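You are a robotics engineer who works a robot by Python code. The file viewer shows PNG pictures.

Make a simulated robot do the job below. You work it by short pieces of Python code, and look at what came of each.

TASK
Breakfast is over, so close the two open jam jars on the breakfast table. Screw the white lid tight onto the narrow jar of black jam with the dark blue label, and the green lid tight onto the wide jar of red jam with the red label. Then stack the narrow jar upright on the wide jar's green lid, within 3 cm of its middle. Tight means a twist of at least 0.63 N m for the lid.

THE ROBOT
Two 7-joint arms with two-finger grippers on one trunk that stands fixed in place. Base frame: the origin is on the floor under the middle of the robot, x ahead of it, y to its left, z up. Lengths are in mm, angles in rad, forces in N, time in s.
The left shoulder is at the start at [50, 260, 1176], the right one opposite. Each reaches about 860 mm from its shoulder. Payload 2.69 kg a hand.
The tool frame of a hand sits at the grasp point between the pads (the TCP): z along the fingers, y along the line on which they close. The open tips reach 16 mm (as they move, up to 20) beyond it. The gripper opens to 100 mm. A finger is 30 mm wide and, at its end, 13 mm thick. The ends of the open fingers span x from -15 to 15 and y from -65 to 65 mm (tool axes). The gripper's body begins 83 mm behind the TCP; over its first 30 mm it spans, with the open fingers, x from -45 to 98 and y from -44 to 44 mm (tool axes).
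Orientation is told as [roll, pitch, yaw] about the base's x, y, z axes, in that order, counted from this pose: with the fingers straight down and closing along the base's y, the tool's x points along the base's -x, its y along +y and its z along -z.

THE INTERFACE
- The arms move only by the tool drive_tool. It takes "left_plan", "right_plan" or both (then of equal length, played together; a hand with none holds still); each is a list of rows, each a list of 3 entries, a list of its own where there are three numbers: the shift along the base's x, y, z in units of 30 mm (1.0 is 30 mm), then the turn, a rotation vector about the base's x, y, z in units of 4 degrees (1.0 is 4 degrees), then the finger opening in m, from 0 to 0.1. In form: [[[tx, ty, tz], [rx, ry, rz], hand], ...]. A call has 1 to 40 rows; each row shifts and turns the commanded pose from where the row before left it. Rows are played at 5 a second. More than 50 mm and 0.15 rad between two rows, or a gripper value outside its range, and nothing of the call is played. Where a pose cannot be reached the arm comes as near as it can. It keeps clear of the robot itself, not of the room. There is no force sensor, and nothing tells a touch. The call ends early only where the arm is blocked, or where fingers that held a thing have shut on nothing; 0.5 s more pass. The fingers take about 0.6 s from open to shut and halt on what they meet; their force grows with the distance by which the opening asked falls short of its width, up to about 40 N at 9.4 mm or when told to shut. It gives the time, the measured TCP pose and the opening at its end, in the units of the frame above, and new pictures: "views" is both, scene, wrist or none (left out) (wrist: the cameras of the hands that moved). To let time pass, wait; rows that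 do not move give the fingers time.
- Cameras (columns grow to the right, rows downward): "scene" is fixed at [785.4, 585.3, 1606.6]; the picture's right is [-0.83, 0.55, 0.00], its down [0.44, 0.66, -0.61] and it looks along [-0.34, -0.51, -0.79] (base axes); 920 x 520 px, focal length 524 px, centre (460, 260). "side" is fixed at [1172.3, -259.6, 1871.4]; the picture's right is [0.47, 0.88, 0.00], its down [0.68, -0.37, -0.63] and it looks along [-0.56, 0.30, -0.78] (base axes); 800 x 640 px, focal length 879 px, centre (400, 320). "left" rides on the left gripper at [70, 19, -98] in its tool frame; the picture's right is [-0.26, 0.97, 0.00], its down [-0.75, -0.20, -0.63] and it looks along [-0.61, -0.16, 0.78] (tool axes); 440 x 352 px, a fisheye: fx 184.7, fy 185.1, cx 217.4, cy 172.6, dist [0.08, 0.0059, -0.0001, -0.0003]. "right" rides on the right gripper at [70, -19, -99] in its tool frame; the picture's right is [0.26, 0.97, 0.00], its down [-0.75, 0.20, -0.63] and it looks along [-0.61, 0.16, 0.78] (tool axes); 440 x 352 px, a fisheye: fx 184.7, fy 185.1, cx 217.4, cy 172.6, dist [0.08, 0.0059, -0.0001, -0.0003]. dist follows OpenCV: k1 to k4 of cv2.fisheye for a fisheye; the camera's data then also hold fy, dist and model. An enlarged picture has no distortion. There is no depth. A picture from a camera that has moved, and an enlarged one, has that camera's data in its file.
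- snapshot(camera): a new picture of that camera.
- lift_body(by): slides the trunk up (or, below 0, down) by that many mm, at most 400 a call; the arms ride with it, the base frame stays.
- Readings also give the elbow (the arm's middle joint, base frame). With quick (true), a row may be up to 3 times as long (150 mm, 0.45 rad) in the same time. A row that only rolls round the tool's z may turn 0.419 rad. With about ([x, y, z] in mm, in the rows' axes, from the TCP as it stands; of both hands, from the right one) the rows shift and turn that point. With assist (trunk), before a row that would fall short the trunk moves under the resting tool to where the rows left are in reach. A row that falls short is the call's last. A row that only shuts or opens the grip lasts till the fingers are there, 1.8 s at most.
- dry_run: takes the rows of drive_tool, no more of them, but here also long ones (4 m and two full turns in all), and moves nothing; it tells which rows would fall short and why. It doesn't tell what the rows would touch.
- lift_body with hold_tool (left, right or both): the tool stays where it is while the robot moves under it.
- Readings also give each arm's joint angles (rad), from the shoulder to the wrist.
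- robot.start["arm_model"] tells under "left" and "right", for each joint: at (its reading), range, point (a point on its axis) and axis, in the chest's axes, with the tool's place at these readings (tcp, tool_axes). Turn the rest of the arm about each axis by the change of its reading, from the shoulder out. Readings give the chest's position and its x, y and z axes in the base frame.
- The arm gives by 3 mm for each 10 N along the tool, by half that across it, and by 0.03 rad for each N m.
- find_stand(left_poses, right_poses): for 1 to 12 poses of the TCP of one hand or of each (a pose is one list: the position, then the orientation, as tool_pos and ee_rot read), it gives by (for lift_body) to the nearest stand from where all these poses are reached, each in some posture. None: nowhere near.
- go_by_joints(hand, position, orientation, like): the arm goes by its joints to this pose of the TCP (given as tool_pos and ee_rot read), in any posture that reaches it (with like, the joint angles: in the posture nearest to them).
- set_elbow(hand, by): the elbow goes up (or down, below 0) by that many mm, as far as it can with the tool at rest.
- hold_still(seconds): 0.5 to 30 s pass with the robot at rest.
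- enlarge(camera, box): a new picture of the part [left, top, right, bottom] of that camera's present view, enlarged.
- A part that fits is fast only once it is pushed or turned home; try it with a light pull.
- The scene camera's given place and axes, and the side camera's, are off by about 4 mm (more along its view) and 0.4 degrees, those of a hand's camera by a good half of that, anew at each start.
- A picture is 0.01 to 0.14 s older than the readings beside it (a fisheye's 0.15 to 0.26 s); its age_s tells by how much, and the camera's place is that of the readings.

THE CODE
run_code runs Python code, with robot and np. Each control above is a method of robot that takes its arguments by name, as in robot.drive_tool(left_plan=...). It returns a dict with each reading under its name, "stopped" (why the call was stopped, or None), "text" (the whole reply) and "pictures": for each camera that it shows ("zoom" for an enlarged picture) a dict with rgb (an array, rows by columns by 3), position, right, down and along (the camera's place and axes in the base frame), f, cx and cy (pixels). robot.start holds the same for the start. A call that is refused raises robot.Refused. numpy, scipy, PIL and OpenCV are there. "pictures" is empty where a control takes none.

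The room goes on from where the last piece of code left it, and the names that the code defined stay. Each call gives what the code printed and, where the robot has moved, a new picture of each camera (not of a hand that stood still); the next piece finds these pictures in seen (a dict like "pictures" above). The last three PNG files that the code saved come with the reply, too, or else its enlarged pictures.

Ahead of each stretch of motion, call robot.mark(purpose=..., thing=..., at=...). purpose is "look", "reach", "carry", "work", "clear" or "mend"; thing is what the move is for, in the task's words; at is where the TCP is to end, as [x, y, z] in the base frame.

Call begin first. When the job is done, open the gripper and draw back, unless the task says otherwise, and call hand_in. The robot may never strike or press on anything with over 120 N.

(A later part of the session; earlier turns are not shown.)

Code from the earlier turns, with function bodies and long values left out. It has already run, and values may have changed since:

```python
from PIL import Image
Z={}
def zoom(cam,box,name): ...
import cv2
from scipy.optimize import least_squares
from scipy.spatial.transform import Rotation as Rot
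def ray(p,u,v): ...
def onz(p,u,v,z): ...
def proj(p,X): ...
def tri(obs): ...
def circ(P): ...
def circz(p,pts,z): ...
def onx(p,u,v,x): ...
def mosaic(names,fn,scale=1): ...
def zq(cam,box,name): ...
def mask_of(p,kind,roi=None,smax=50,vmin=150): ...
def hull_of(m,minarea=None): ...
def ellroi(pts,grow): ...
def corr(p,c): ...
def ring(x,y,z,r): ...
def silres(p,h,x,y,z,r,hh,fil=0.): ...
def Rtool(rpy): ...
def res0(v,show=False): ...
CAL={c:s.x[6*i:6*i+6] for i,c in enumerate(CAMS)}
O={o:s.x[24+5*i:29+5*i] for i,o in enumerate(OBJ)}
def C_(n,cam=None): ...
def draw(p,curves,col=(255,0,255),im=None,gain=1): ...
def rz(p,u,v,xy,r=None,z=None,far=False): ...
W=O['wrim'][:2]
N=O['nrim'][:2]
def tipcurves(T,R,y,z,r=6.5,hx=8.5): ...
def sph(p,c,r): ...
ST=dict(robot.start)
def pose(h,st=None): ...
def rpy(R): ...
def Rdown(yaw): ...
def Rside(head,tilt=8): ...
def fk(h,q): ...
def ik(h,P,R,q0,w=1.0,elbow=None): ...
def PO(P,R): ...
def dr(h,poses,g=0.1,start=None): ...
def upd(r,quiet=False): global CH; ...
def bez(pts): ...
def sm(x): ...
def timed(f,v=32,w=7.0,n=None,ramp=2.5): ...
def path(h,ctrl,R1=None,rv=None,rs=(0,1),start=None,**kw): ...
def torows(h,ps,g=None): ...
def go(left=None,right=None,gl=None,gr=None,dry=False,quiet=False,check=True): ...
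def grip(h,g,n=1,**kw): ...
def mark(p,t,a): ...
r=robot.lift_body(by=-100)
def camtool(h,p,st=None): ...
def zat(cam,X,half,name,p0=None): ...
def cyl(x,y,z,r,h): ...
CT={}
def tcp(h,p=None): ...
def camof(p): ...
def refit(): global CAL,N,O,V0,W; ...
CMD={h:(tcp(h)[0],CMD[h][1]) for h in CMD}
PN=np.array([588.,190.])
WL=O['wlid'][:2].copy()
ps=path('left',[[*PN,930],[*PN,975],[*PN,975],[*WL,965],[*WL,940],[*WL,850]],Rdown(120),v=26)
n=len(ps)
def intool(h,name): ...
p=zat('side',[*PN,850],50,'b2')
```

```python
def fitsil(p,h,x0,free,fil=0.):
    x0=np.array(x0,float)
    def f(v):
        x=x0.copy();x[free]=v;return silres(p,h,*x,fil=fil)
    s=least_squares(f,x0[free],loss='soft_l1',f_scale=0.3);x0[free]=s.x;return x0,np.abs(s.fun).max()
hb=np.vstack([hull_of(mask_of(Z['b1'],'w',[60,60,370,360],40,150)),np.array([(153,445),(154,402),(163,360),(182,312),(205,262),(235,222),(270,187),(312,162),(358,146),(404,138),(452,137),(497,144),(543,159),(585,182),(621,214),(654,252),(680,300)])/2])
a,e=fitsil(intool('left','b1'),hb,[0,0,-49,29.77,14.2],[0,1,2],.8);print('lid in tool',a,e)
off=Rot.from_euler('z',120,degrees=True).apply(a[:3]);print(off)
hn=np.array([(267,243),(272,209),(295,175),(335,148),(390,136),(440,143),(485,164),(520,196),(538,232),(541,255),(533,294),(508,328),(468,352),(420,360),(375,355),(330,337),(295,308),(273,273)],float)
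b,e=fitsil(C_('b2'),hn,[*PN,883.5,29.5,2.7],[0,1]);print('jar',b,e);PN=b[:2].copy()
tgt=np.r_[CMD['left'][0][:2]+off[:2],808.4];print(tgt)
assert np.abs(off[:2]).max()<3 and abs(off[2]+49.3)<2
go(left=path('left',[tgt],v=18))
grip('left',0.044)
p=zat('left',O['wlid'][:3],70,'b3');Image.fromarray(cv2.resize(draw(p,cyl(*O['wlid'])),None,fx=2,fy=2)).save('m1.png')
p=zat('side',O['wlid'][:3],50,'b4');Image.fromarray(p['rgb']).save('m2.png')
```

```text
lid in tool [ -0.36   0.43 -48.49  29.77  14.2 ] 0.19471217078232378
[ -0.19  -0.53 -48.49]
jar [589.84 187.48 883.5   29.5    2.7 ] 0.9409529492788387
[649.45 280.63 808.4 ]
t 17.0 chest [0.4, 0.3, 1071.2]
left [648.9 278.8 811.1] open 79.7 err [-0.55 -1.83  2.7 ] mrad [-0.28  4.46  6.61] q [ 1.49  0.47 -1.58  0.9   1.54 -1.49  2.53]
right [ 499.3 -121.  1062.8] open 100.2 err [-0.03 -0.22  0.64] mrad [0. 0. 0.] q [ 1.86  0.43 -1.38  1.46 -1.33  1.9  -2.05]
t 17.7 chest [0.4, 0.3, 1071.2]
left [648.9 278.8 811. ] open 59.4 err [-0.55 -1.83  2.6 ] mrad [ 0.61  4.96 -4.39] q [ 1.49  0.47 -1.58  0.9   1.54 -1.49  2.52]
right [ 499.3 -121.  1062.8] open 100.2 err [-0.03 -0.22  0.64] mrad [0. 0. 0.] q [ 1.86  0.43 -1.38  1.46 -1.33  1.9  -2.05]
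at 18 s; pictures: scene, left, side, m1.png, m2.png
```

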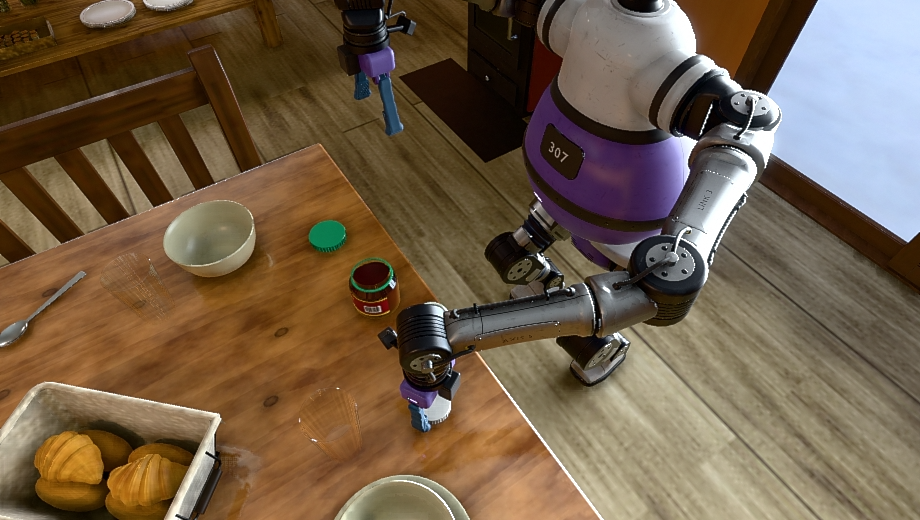

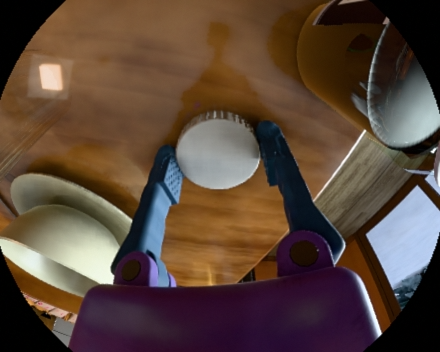

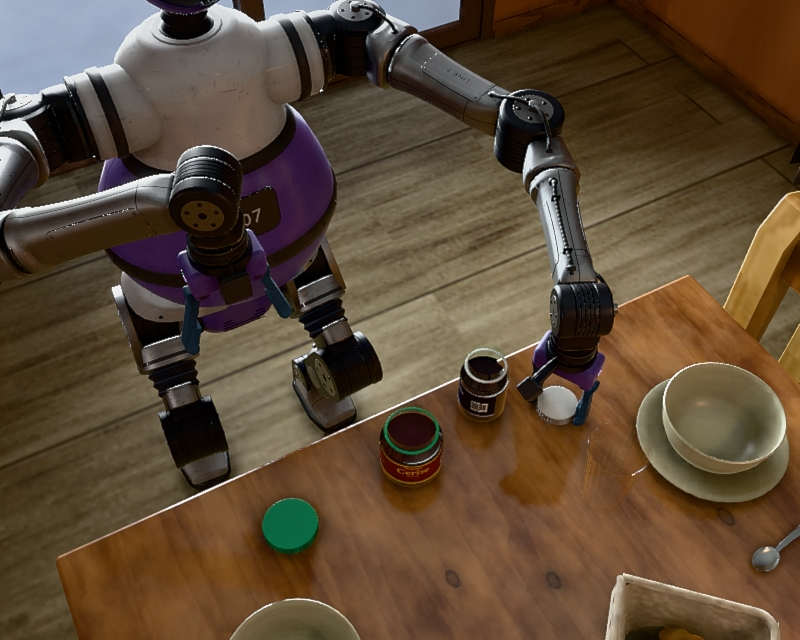

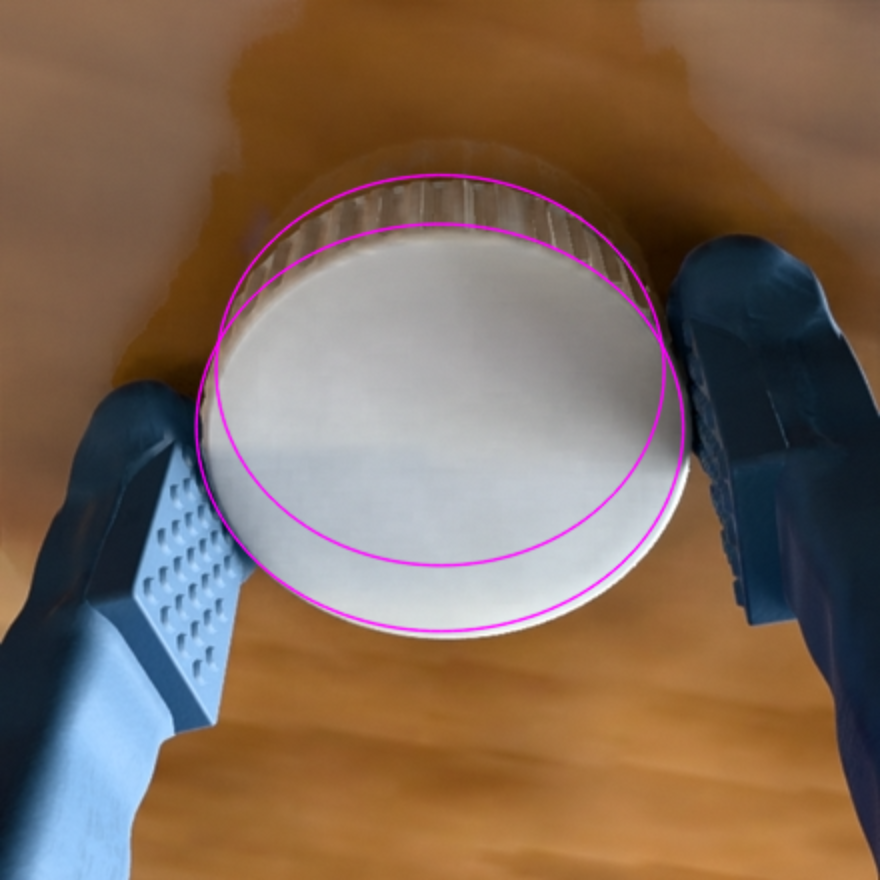

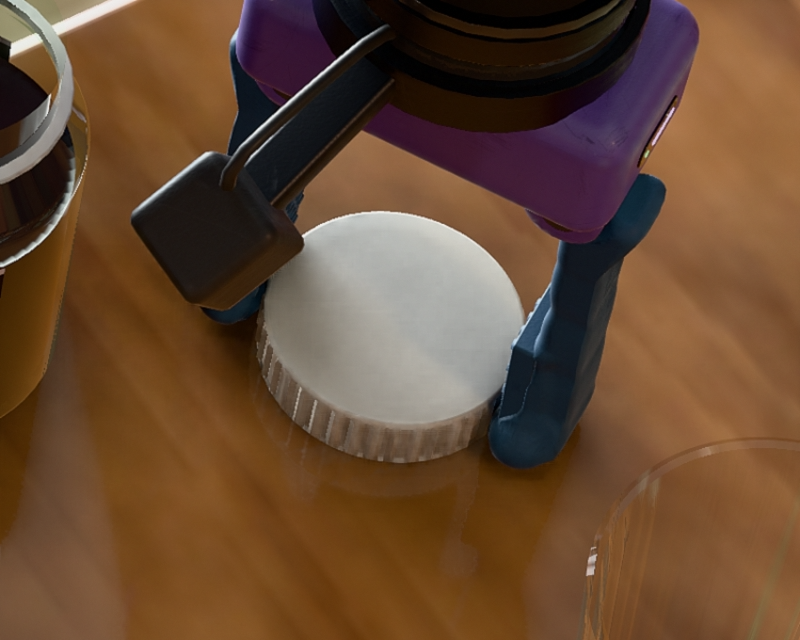

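```python
hb=np.array([(440,181),(470,180),(510,188),(550,202),(585,224),(618,254),(645,290),(692,445),(688,480),(665,532),(620,580),(560,618),(500,635),(450,639),(390,633),(330,613),(275,580),(203,420),(206,385),(222,335),(245,281),(275,245),(315,214),(355,195),(395,184)])/2
a,e=fitsil(intool('left','b3'),hb,[0,0,-8,29.77,14.2],[0,1,2],.8);print('lid in tool',a,e);LIDT=a[:3].copy();print(tcp('left')[0])
HD=32;Rr=Rside(HD);pre=np.r_[PN,833]-85*Rr[:,2]
qR=np.array(ST['right_joint angles'])
q,e=ik('right',pre,Rr,np.array([1.1,0.1,-1.7,1.6,-.4,-1.1,-1.4]),elbow=960,w=.3);print(pre,q,e);qpre=q
for t in np.linspace(0,1,11):
    p,R,pts=fk('right',qR+(q-qR)*t);print(p,R[:,2],pts[3],pts[5])
print(ST['left_elbow'])
```

```text
lid in tool [ 0.6  -0.02 -6.86 29.77 14.2 ] 1.0266246836908741
[649.23 280.24 811.07]
[518.46 142.88 844.83] [ 1.24  0.1  -1.84  1.68 -0.34 -1.1  -1.36] 5.516835587462471e-05
[ 499.24 -120.73 1065.01] [ 0. -0. -1.] [ 344.26 -379.96 1162.36] [ 499.03 -120.64 1270.01]
[ 496.23  -46.66 1026.8 ] [-0.04  0.25 -0.97] [ 353.3  -369.49 1144.08] [ 504.13  -98.41 1225.  ]
[ 485.92   23.09 1002.06] [-0.09  0.49 -0.87] [ 360.83 -358.94 1124.96] [ 504.2   -77.47 1179.76]
[474.89  84.34 989.31] [-0.12  0.69 -0.71] [ 366.76 -348.32 1105.15] [ 499.33  -57.93 1134.87]
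[468.72 134.07 984.39] [-0.1   0.85 -0.52] [ 371.06 -337.64 1084.8 ] [ 489.65  -39.84 1090.9 ]
[470.65 170.42 981.42] [-0.02  0.94 -0.33] [ 373.67 -326.92 1064.06] [ 475.38  -23.28 1048.37]
[480.78 192.5  974.15] [ 0.12  0.98 -0.16] [ 374.57 -316.16 1043.08] [ 456.77   -8.28 1007.81]
[496.13 200.13 957.61] [ 0.3   0.95 -0.06] [ 373.75 -305.38 1022.03] [434.17   5.09 969.65]
[511.47 193.7  929.4 ] [ 0.51  0.86 -0.02] [ 371.21 -294.6  1001.05] [407.95  16.82 934.3 ]
[520.7  174.1  890.42] [ 0.69  0.72 -0.06] [ 366.96 -283.82  980.31] [378.51  26.89 902.12]
[518.46 142.88 844.83] [ 0.84  0.52 -0.14] [ 361.04 -273.05  959.95] [346.31  35.29 873.38]
[351.3, 395.4, 1044.7]
at 18 s; pictures: none, as the robot has not moved
```

```python
pre=np.r_[PN,833]-125*Rr[:,2]
q,e=ik('right',pre,Rr,qpre,elbow=965,w=.3);print(pre,q,e);qpre=q
dm=1e9
for t in np.linspace(0,1,41):
    p,R,pts=fk('right',qR+(q-qR)*t)
    for sy in (-58,58): dm=min(dm,np.linalg.norm((p+R@[0,sy,10])[:2]-PN))
print('min tip distance',dm);assert dm>70
mark('reach','narrow jar of black jam',[*PN,833])
r=robot.go_by_joints(hand='right',position=[float(x) for x in pre],orientation=[float(x) for x in rpy(Rr)],like=[float(x) for x in qpre])
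CMD['right']=(pre,Rr);upd(r);print(r['text'][:300])
```

```text
[484.87 121.89 850.4 ] [ 1.26  0.15 -1.88  1.84 -0.35 -1.21 -1.36] 8.976381308712287e-05
min tip distance 59.57858132080787
Traceback (most recent call last):
  File "code27", line 7, in <module>
    print('min tip distance',dm);assert dm>70
                                        ^^^^^
AssertionError
at 18 s; pictures: none, as the robot has not moved
```

```python
for t in np.linspace(0.5,1,11):
    p,R,pts=fk('right',qR+(q-qR)*t);c=p+R@[0,58,10];c2=p+R@[0,-58,10]
    print(round(t,2),c,np.linalg.norm(c[:2]-PN).round(),c2,np.linalg.norm(c2[:2]-PN).round())
```

```text
0.5 [ 485.71  192.47 1022.7 ] 104.0 [415.34 161.8  935.74] 176.0
0.55 [ 493.41  197.03 1019.24] 97.0 [413.29 180.93 936.92] 177.0
0.6 [ 502.45  197.58 1012.62] 88.0 [414.2  196.25 937.35] 176.0
0.65 [ 512.09  194.24 1002.42] 78.0 [417.82 207.67 936.16] 173.0
0.7 [521.44 187.16 988.47] 68.0 [423.69 215.1  932.62] 168.0
0.75 [529.58 176.51 970.88] 61.0 [431.12 218.52 926.19] 162.0
0.8 [535.6  162.5  950.01] 60.0 [439.34 217.91 916.56] 154.0
0.85 [538.65 145.34 926.49] 66.0 [447.45 213.29 903.67] 145.0
0.9 [538.04 125.31 901.13] 81.0 [454.56 204.73 887.76] 136.0
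0.95 [533.26 102.72 874.93] 102.0 [459.83 192.35 869.3 ] 130.0
1.0 [524.    77.95 849.  ] 128.0 [462.53 176.32 849.  ] 128.0
at 18 s; pictures: none, as the robot has not moved
```

```python
mark('reach','narrow jar of black jam',[*PN,833])
r=robot.go_by_joints(hand='right',position=[float(x) for x in pre],orientation=[float(x) for x in rpy(Rr)],like=[float(x) for x in qpre])
CMD['right']=(pre,Rr);upd(r);print(ST['right_elbow'])
```

```text
t 22.3 chest [0.1, 0.9, 1069.9]
left [648.8 279.  811.2] open 59.4 err [-0.65 -1.63  2.8 ] mrad [ 0.61  4.96 -4.39] q [ 1.49  0.47 -1.58  0.9   1.54 -1.49  2.52]
right [484.9 122.1 848.8] open 100.2 err [ 0.03  0.21 -1.6 ] mrad [-2.16  0.01  3.21] q [ 1.27  0.15 -1.89  1.84 -0.34 -1.21 -1.36]
[363.5, -292.5, 964.6]
at 22 s; pictures: scene, right, side
```

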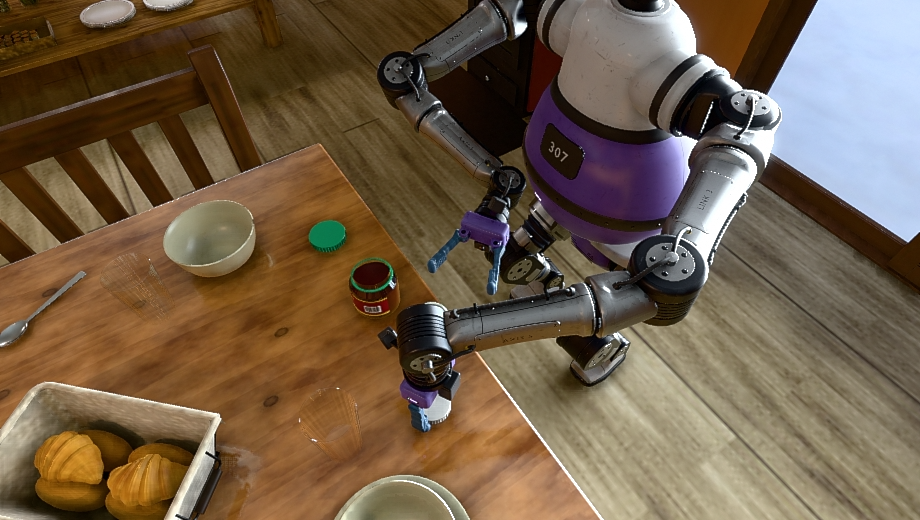

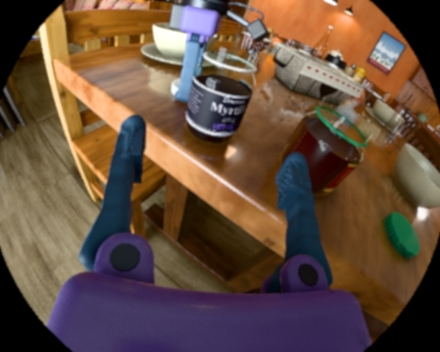

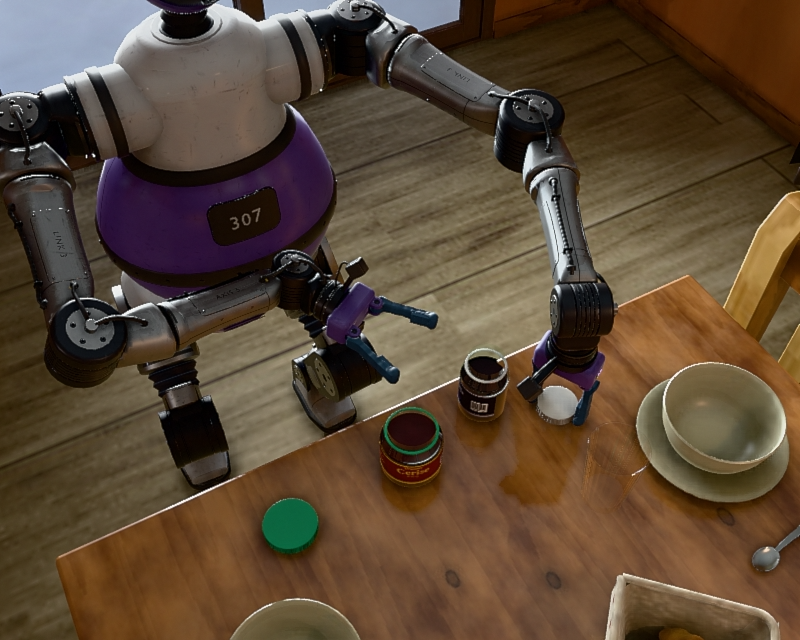

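```python
p=zat('right',[*PN,850],55,'c1');a=draw(p,[ring(*PN,883.5,29.5),ring(*PN,788,35.5),ring(*PN,896.5,27)])
p=zat('right',[*W,840],55,'c2');b=draw(p,[ring(*W,869.9,36.5),ring(*W,788,43),ring(*W,882.5,34)])
Image.fromarray(cv2.resize(np.hstack([a,b]),None,fx=1.7,fy=1.7)).save('m1.png')
go(right=path('right',[[*PN,833]],v=26),dry=True)
```

```text
8 rows every row is in reach
at 22 s; pictures: scene, side, m1.png
```

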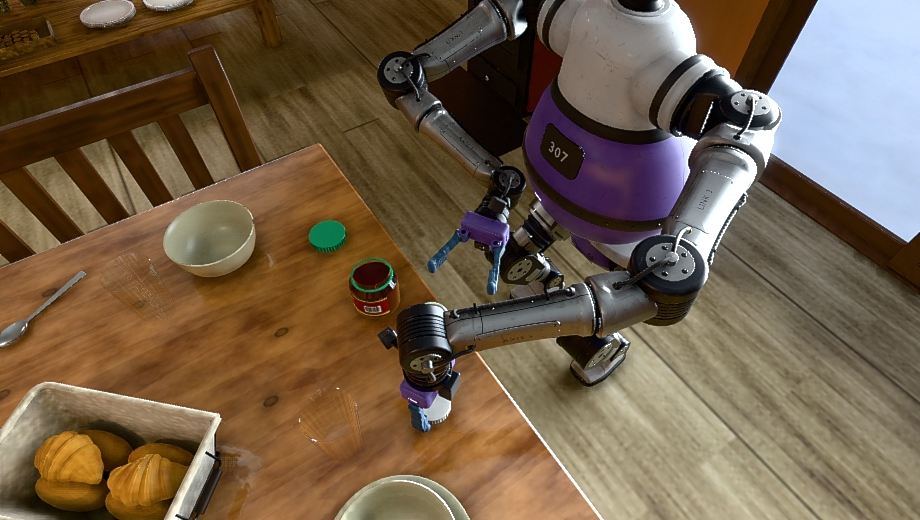

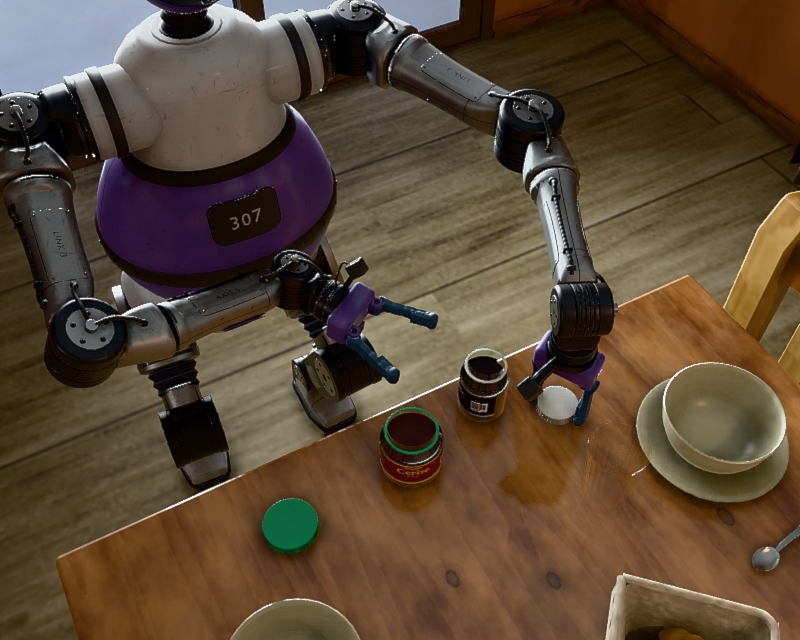

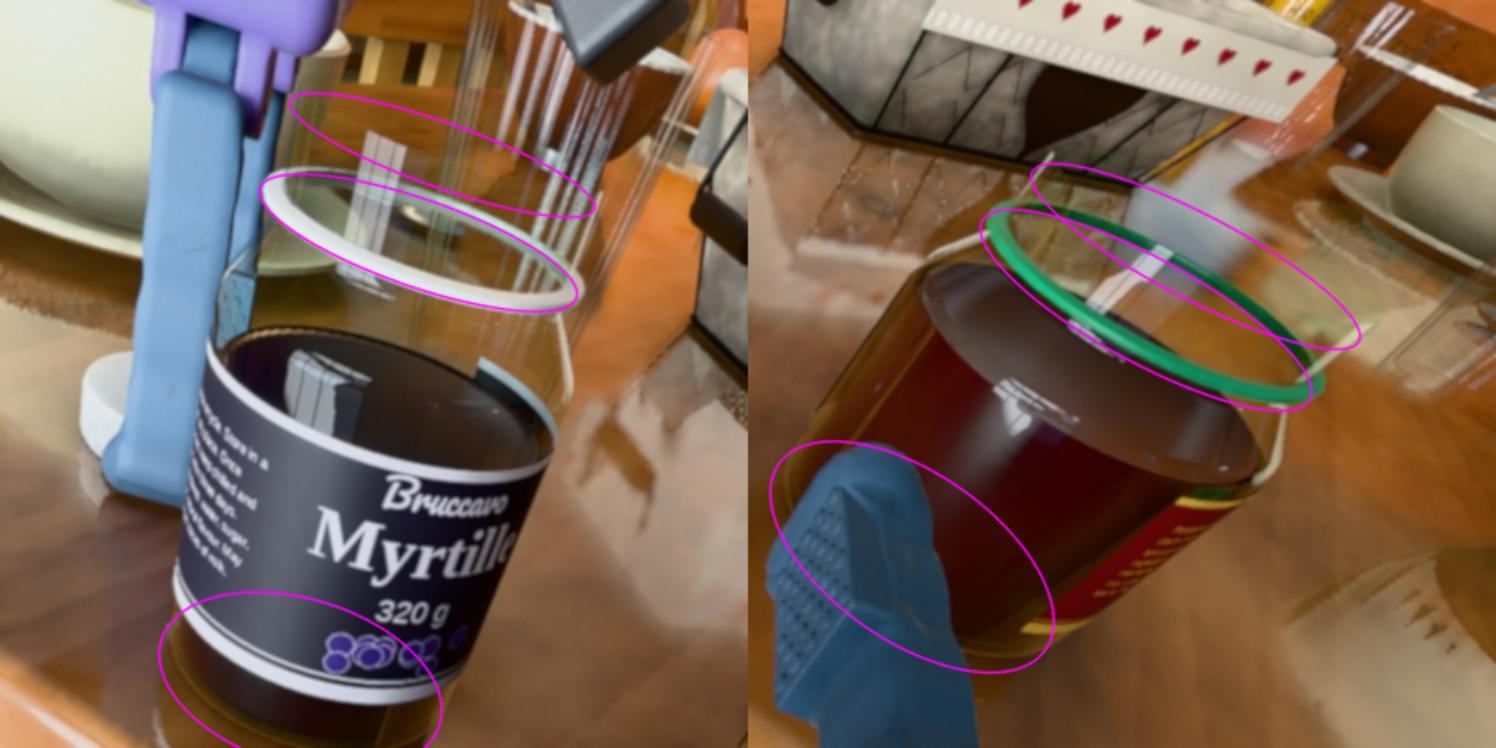

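```python
mark('reach','narrow jar of black jam',[*PN,833])
go(right=path('right',[[*PN,833]],v=26),quiet=True)
grip('right',0.055)
mark('carry','white lid',[*PN,910])
P0=CMD['left'][0]
ps=path('left',[[*P0[:2],900],[*P0[:2],960],[*(P0[:2]*.6+PN*.4),965],[*PN,960],[*PN,927]],v=26)
for p,_ in ps: print(p,np.linalg.norm(p[:2]-PN).round())
go(left=ps)
p=zat('right',[*PN,895],80,'d1');Image.fromarray(cv2.resize(p['rgb'],None,fx=2,fy=2)).save('m1.png')
p=zat('left',[*PN,895],70,'d2');Image.fromarray(cv2.resize(p['rgb'],None,fx=2,fy=2)).save('m2.png')
p=zat('side',[*PN,880],50,'d3');Image.fromarray(p['rgb']).save('m3.png')
```

```text
t 25.3 chest [0.2, 0.8, 1069.8]
left [648.9 278.8 811. ] open 59.4 err [-0.55 -1.83  2.6 ] mrad [ 0.61  4.96 -4.39] q [ 1.49  0.47 -1.58  0.9   1.54 -1.49  2.52]
right [588.8 186.6 833.9] open 69.8 err [-1.04 -0.88  0.9 ] mrad [-1.15  1.84  1.09] q [ 1.25 -0.07 -1.83  1.3  -0.33 -0.87 -1.29]
[649.45 280.63 813.37] 111.0
[649.43 280.6  828.28] 111.0
[649.19 280.22 853.13] 110.0
[648.34 278.89 877.93] 109.0
[646.21 275.55 902.45] 105.0
[641.54 268.27 925.67] 96.0
[632.75 254.53 944.14] 80.0
[620.4  235.23 953.24] 57.0
[607.07 214.4  953.06] 32.0
[594.76 195.17 943.84] 9.0
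[590.18 188.01 931.92] 1.0
[589.84 187.48 927.  ] 0.0
t 28.1 chest [-0.3, -1.0, 1070.2]
left [590.4 185.2 927.4] open 59.4 err [ 0.56 -2.28  0.4 ] mrad [ 0.23  3.6  -1.39] q [ 1.67  0.48 -1.54  1.26  1.63 -1.68  2.87]
right [588.8 186.6 833.9] open 69.8 err [-1.04 -0.88  0.9 ] mrad [-1.15  1.84  1.09] q [ 1.26 -0.07 -1.84  1.3  -0.32 -0.87 -1.28]
at 28 s; pictures: scene, right, left, side, m1.png, m2.png, m3.png
```

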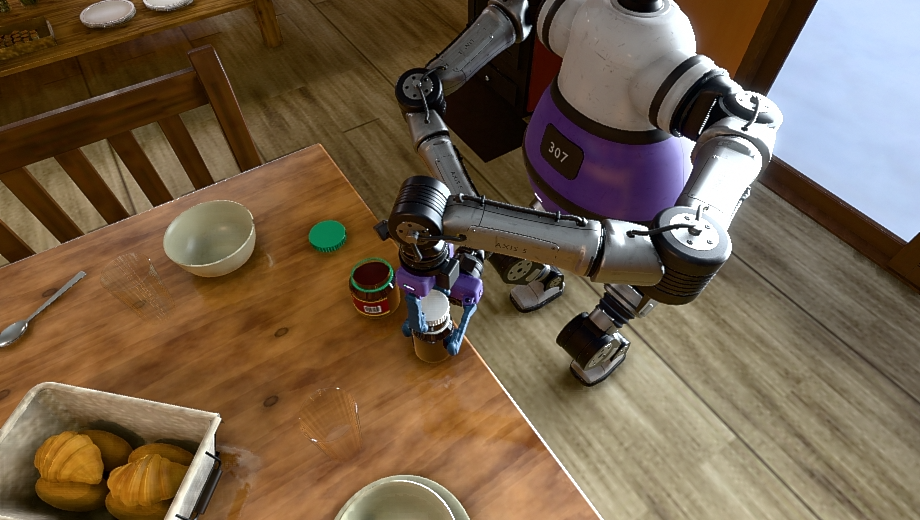

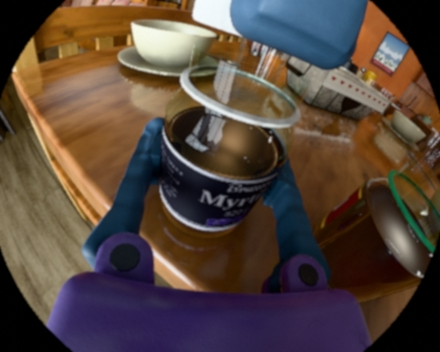

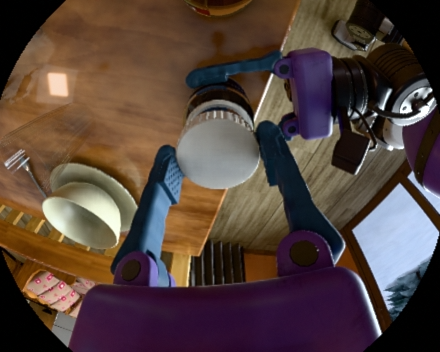

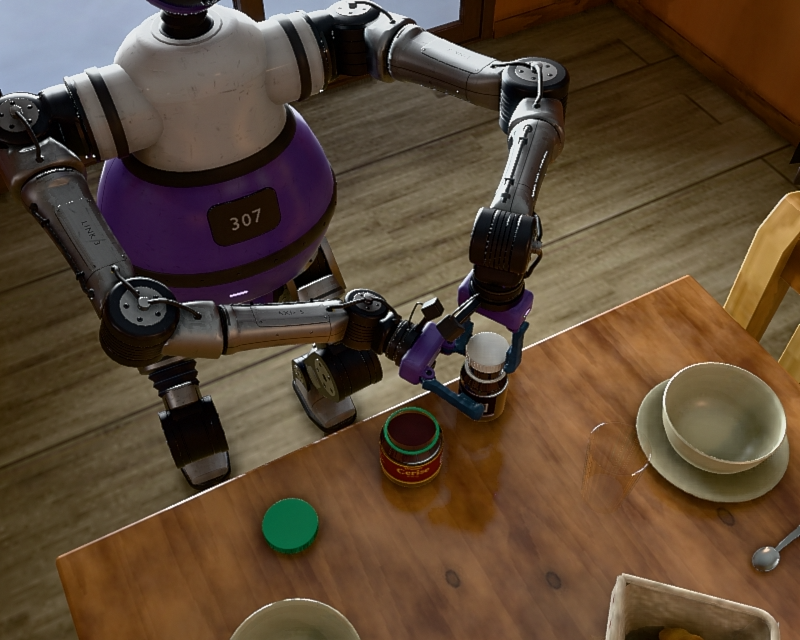

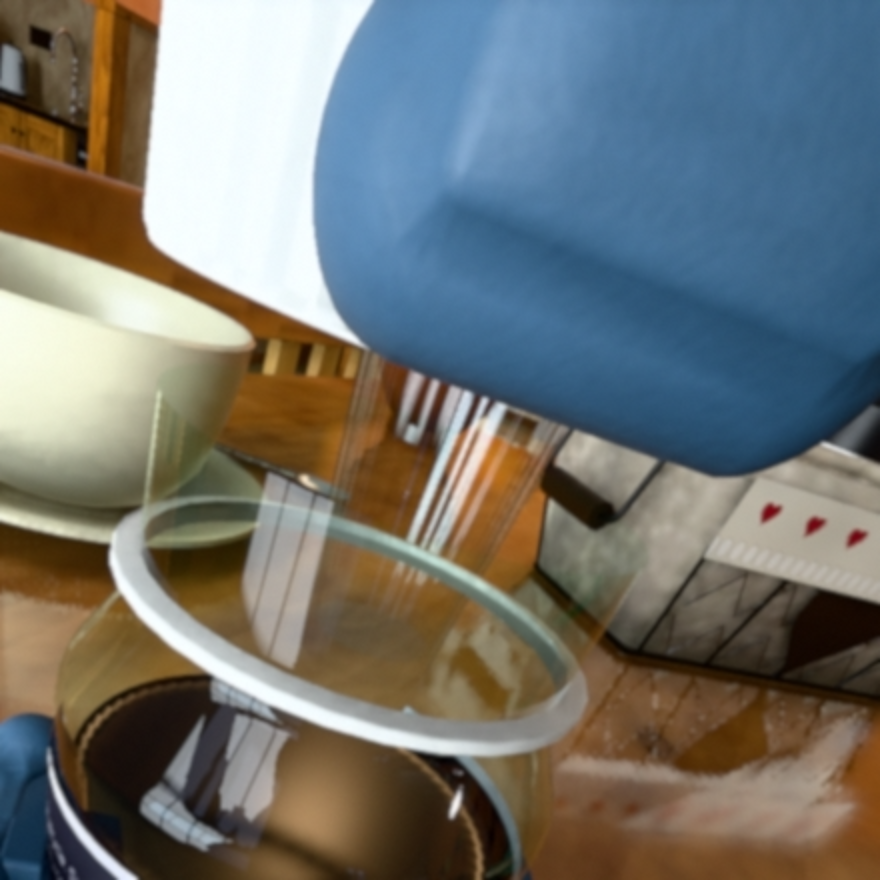

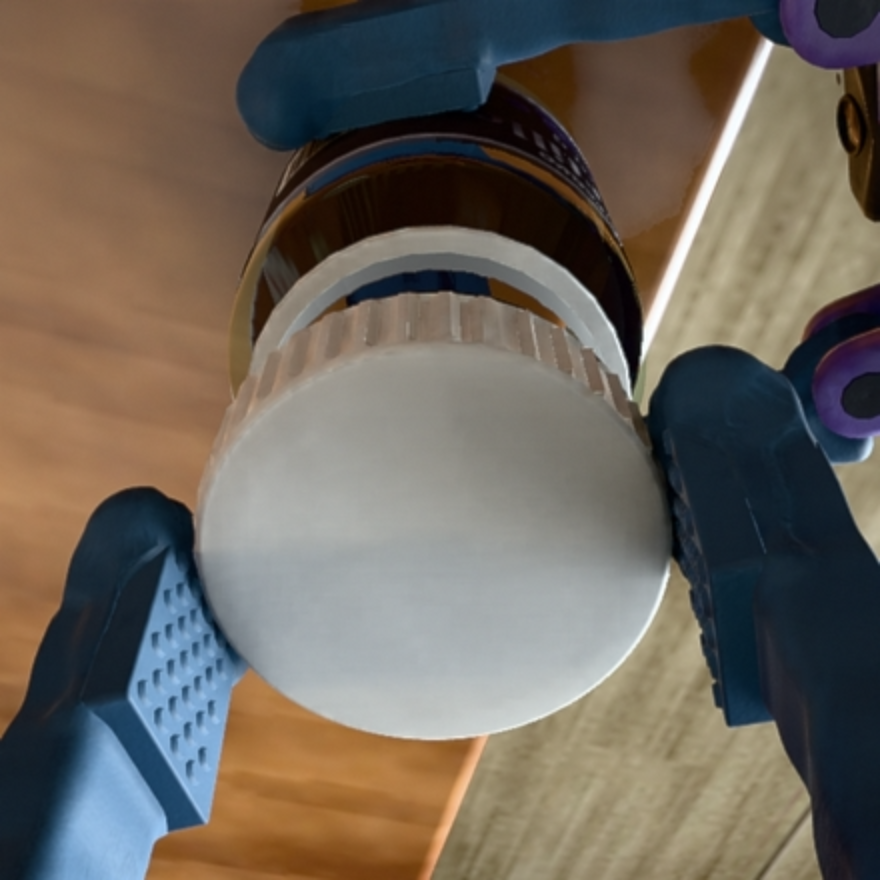

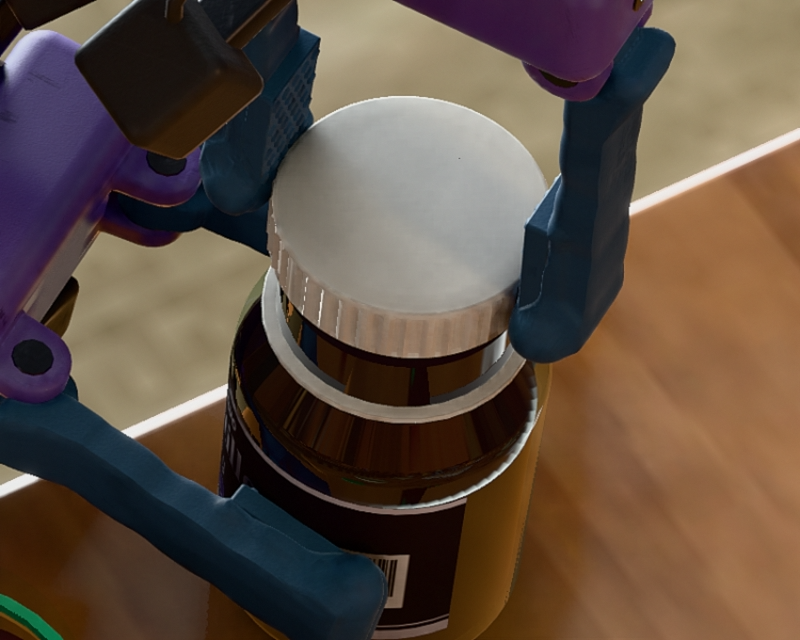

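```python
def fitedge(p,groups,x0,free):
    # groups: list of (pts, dz, r); x0=(x,y,z)
    x0=np.array(x0,float)
    def f(v):
        x=x0.copy();x[free]=v
        return np.concatenate([[np.linalg.norm(onz(p,u,w,x[2]+dz)[:2]-x[:2])-r for u,w in pts] for pts,dz,r in groups])
    s=least_squares(f,x0[free],loss='soft_l1',f_scale=0.3);x0[free]=s.x;return x0,round(np.abs(s.fun).max(),2)
print(tcp('left')[0],tcp('right')[0])
colS=[(262,312),(268,345),(285,375),(320,403),(360,418),(405,423),(450,417),(490,398),(520,368)]
lidTop=[(405,96),(360,101),(320,119),(450,103),(495,124),(530,156)];lidBot=[(270,260),(290,303),(325,334),(365,352),(410,358),(455,353),(490,340)]
print('side collar',fitedge(C_('d3'),[(colS,-2.7,29.5)],[*PN,884],[0,1]))
print('side lid',fitedge(C_('d3'),[(lidTop,0,29.2),(lidBot,-14.2,29.77)],[*PN,920],[0,1]))
colL=np.array([(248,372),(262,330),(290,290),(330,255),(385,232),(445,226),(500,235),(550,261),(595,303),(622,355),(633,395)])/2
lt=np.array([(440,740),(370,733),(300,705),(245,660),(520,727),(590,688),(645,625),(668,570)])/2;lb=np.array([(440,293),(400,295),(365,302),(330,315),(297,334),(268,360),(490,297),(530,311),(567,332),(600,360)])/2
print('left lid',fitedge(intool('left','d2'),[(lt,0,29.2),(lb,-14.2,29.77)],[0,0,-7],[0,1,2]))
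for z in (-42,-43,-44): print('left collar',fitedge(intool('left','d2'),[(colL,-2.7,29.5)],[0,0,z],[0,1]))
hr=np.array([(109,552),(115,528),(140,507),(200,494),(280,499),(360,519),(440,551),(510,594),(565,645),(587,690),(583,720),(555,743),(490,756),(410,750),(320,727),(230,687),(160,640),(118,590)])/2
print('right collar',fitsil(C_('d1'),hr,[*PN,884,29.5,2.7],[0,1,2]),fitsil(C_('d1'),hr,[*PN,884,29.5,2.7],[0,1,2,4]))
c=fitsil(C_('d1'),hr,[*PN,884,29.5,2.7],[0,1,2])[0]
print('neck',rz(C_('d1'),158/2,392/2,c[:2]),rz(C_('d1'),645/2,560/2,c[:2]),'lid edge',rz(C_('d1'),143/2,215/2,c[:2]))
```

```text
[590.75 186.94 927.68] [590.44 186.28 833.87]
side collar (array([589.57, 187.1 , 884.  ]), np.float64(0.46))
side lid (array([589.51, 187.41, 920.  ]), np.float64(0.39))
left lid (array([ 0.57,  0.08, -6.7 ]), np.float64(0.37))
left collar (array([  0.13,   0.8 , -42.  ]), np.float64(0.29))
left collar (array([  0.38,   0.72, -43.  ]), np.float64(0.47))
left collar (array([  0.62,   0.65, -44.  ]), np.float64(0.66))
right collar (array([591.14, 187.12, 885.52,  29.5 ,   2.7 ]), np.float64(0.7409925673385483)) (array([590.06, 186.7 , 885.39,  29.5 ,   1.61]), np.float64(0.5843266386500182))
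neck (np.float64(26.78936576173093), np.float64(899.2312888386759)) (np.float64(26.691948495467518), np.float64(900.2515445148339)) lid edge (np.float64(29.746489334527062), np.float64(910.9716279503381))
at 28 s; pictures: none, as the robot has not moved
```

```python
mark('carry','white lid',[*PN,908])
t=np.r_[CMD['left'][0][:2]+[-0.2,-0.4],908]
go(left=path('left',[t],v=6))
def lookN(k='e'):
    p=zat('right',[*PN,890],75,k+'1');a=cv2.resize(p['rgb'],(640,640))
    p=zat('side',[*PN,875],50,k+'3');Image.fromarray(np.hstack([a,p['rgb']])).save('m1.png')
    p=zat('left',[*PN,890],70,k+'2');Image.fromarray(cv2.resize(p['rgb'],None,fx=2,fy=2)).save('m2.png')
    print(tcp('left')[0],tcp('right')[0])
lookN('e')
```

```text
t 29.3 chest [-0.7, -1.0, 1070.3]
left [589.7 187.6 912.1] open 59.4 err [0.06 0.52 4.1 ] mrad [-1.5  2.6 -2.4] q [ 1.64  0.49 -1.54  1.27  1.61 -1.65  2.87]
right [588.7 186.7 833.9] open 69.8 err [-1.14 -0.78  0.9 ] mrad [-0.91  1.99  3.07] q [ 1.26 -0.07 -1.84  1.3  -0.32 -0.87 -1.28]
[589.83 187.22 910.89] [590.32 186.34 833.87]
at 29 s; pictures: scene, left, side, m1.png, m2.png
```

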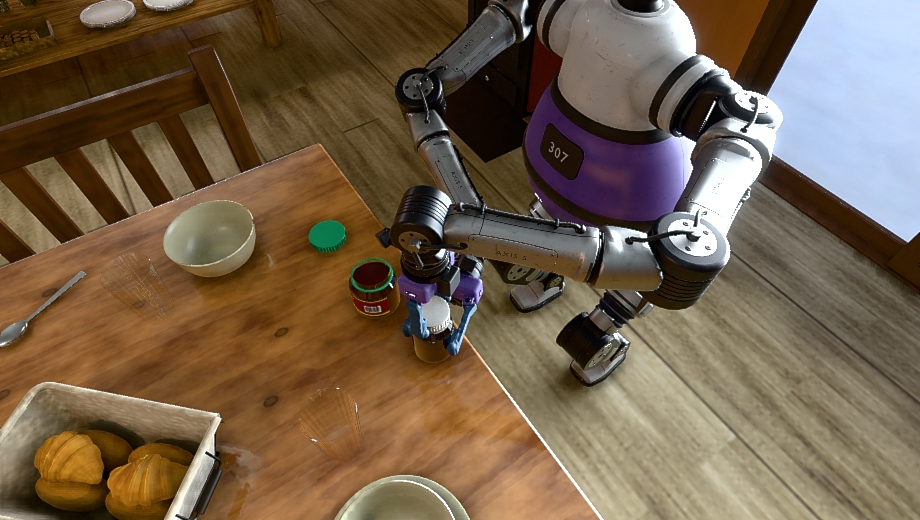

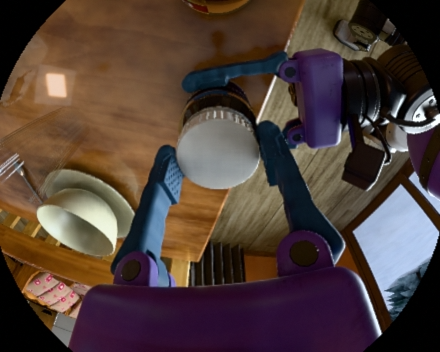

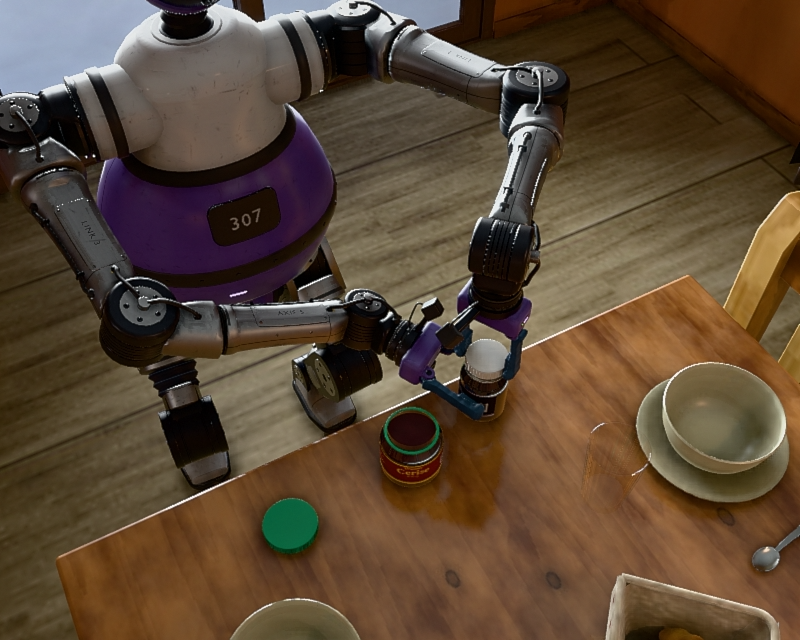

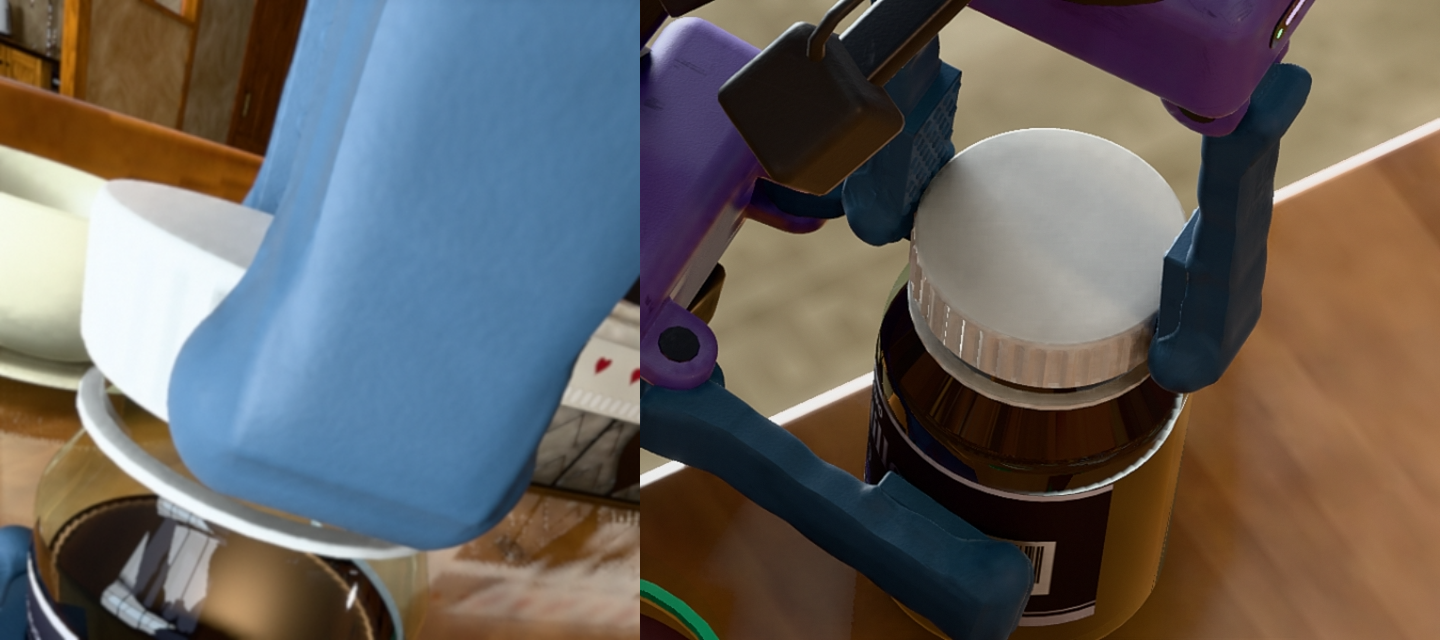

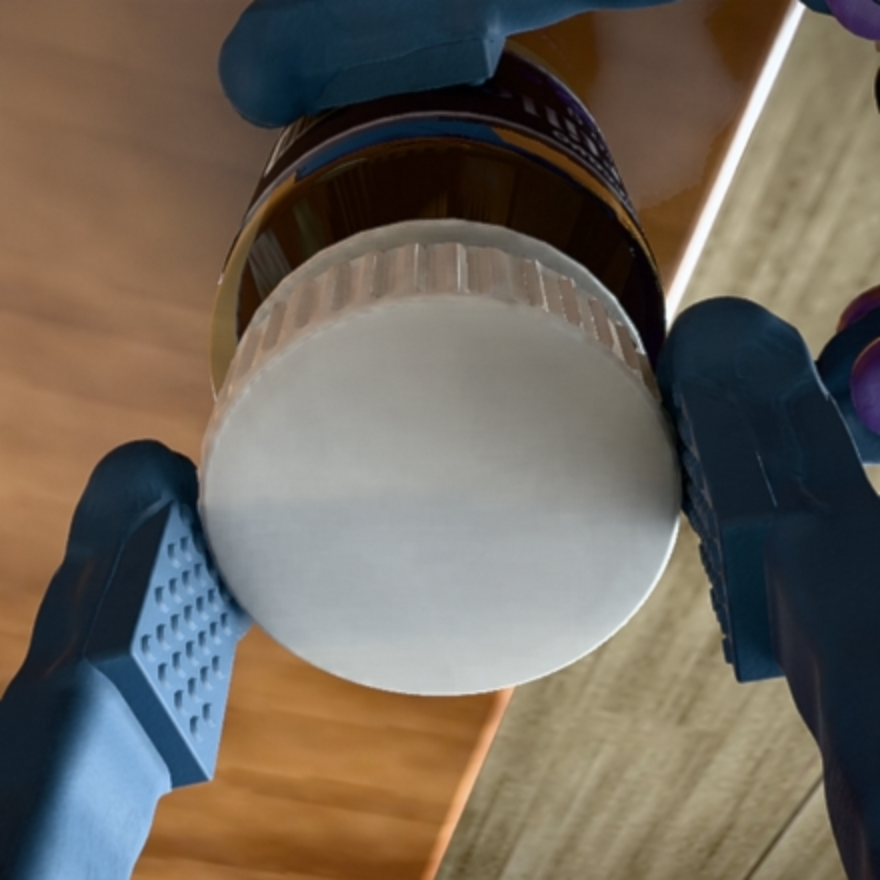

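```python
def turn(h,deg,dz=0,w=8.3,ramp=2,**kw):
    P,R=CMD[h]
    return go(**{h:path(h,[P+[0,0,dz]],rv=np.radians([0,0,deg]),w=w,ramp=ramp)},**kw)
mark('work','white lid',[*PN,906])
turn('left',-250,-2.0)
lookN('f')
```

```text
t 36.2 chest [-0.5, -0.1, 1069.8]
left [589.3 188.  908.2] open 59.4 err [-0.34  0.92  2.2 ] mrad [ 1.03 -3.45 12.93] q [ 1.62  0.49 -1.51  1.27  1.59 -1.66 -1.47]
right [588.8 186.7 833.9] open 69.8 err [-1.04 -0.78  0.9 ] mrad [-0.7   3.29 -4.99] q [ 1.26 -0.07 -1.84  1.29 -0.32 -0.88 -1.28]
[589.35 188.16 908.56] [590.93 187.72 834.22]
at 36 s; pictures: scene, left, side, m1.png, m2.png
```

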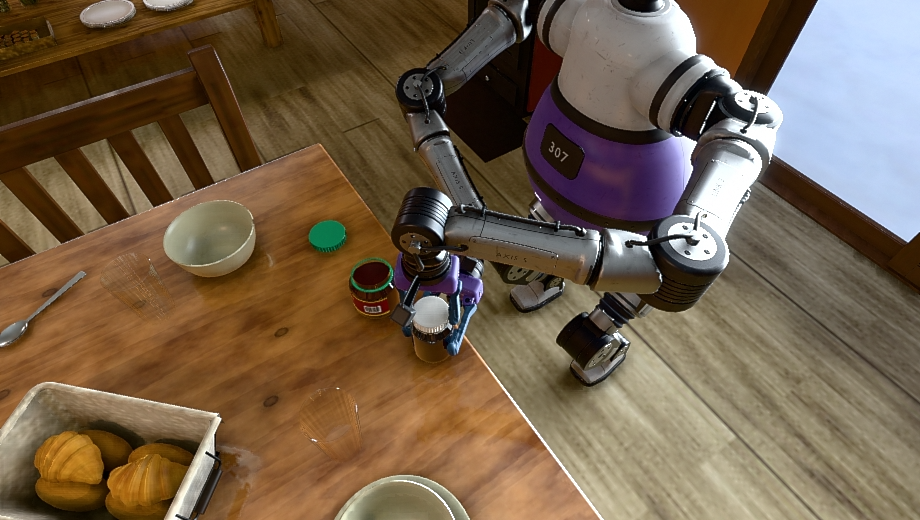

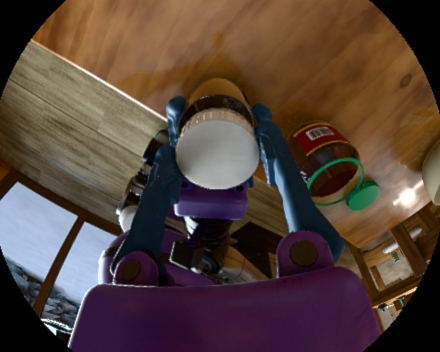

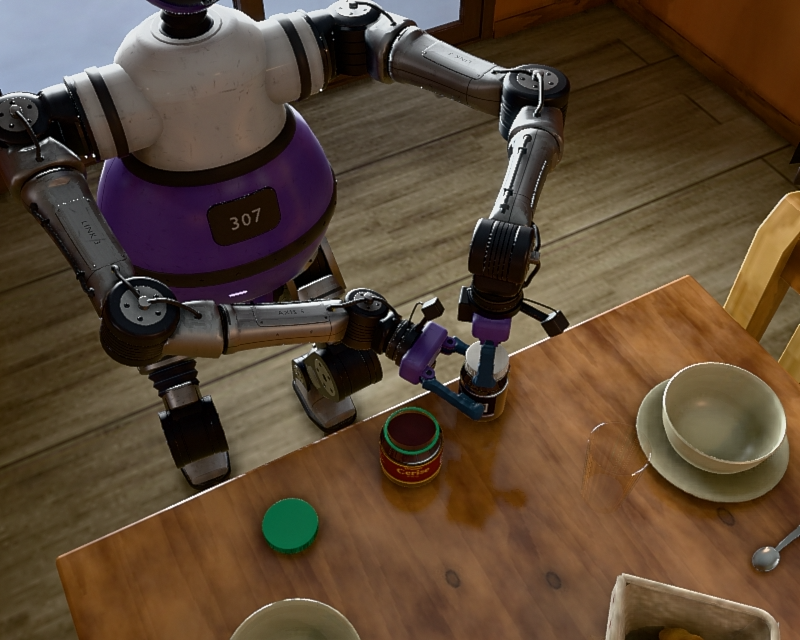

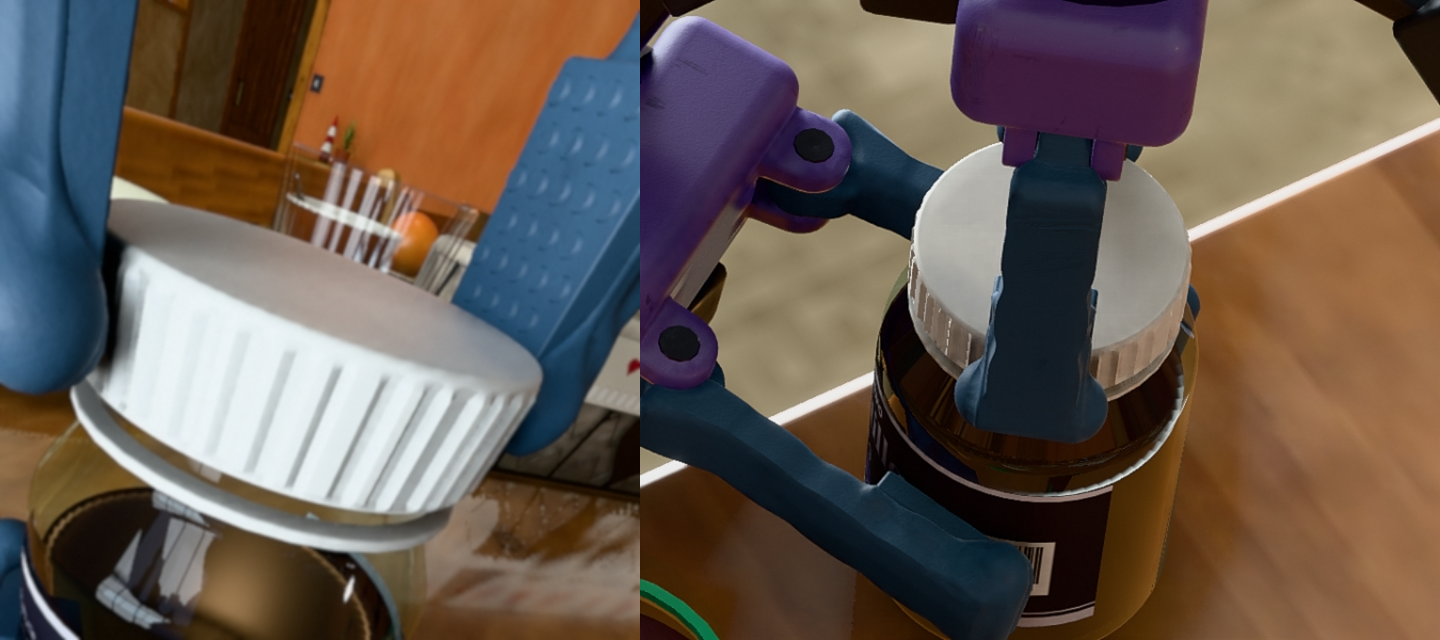

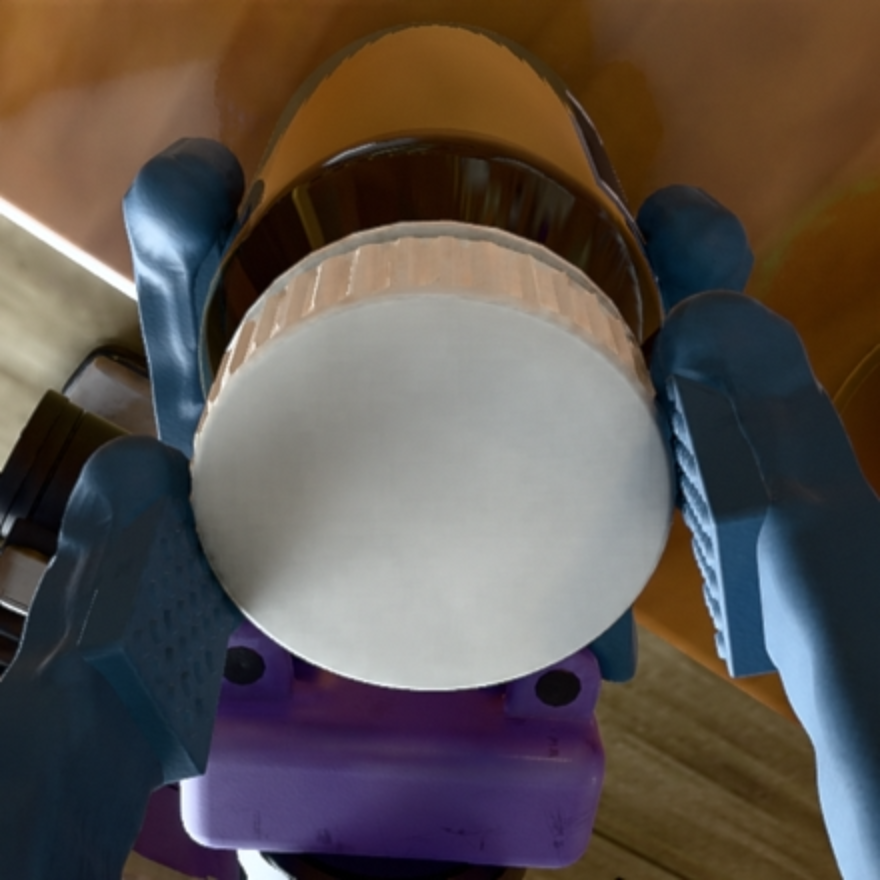

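```python
def give(h): return 1000*Rot.from_matrix(pose(h)[1]@CMD[h][1].T).as_rotvec()[2]
mark('work','white lid',[*PN,905])
turn('left',-42,-0.5)
if give('left')<20: turn('left',-41,-0.5)
lookN('g')
```

```text
t 38.0 chest [-0.3, -1.3, 1070.7]
left [590.8 187.8 907.5] open 58.4 err [1.16 0.72 2.  ] mrad [ 0.    0.   30.97] q [ 1.61  0.49 -1.51  1.27  1.58 -1.66 -2.19]
right [590.3 186.8 833.5] open 68.6 err [ 0.46 -0.68  0.5 ] mrad [ -1.89   2.56 -22.89] q [ 1.26 -0.08 -1.84  1.29 -0.31 -0.9  -1.29]
[591.15 187.55 908.24] [590.27 186.43 832.8 ]
at 38 s; pictures: scene, left, side, m1.png, m2.png
```

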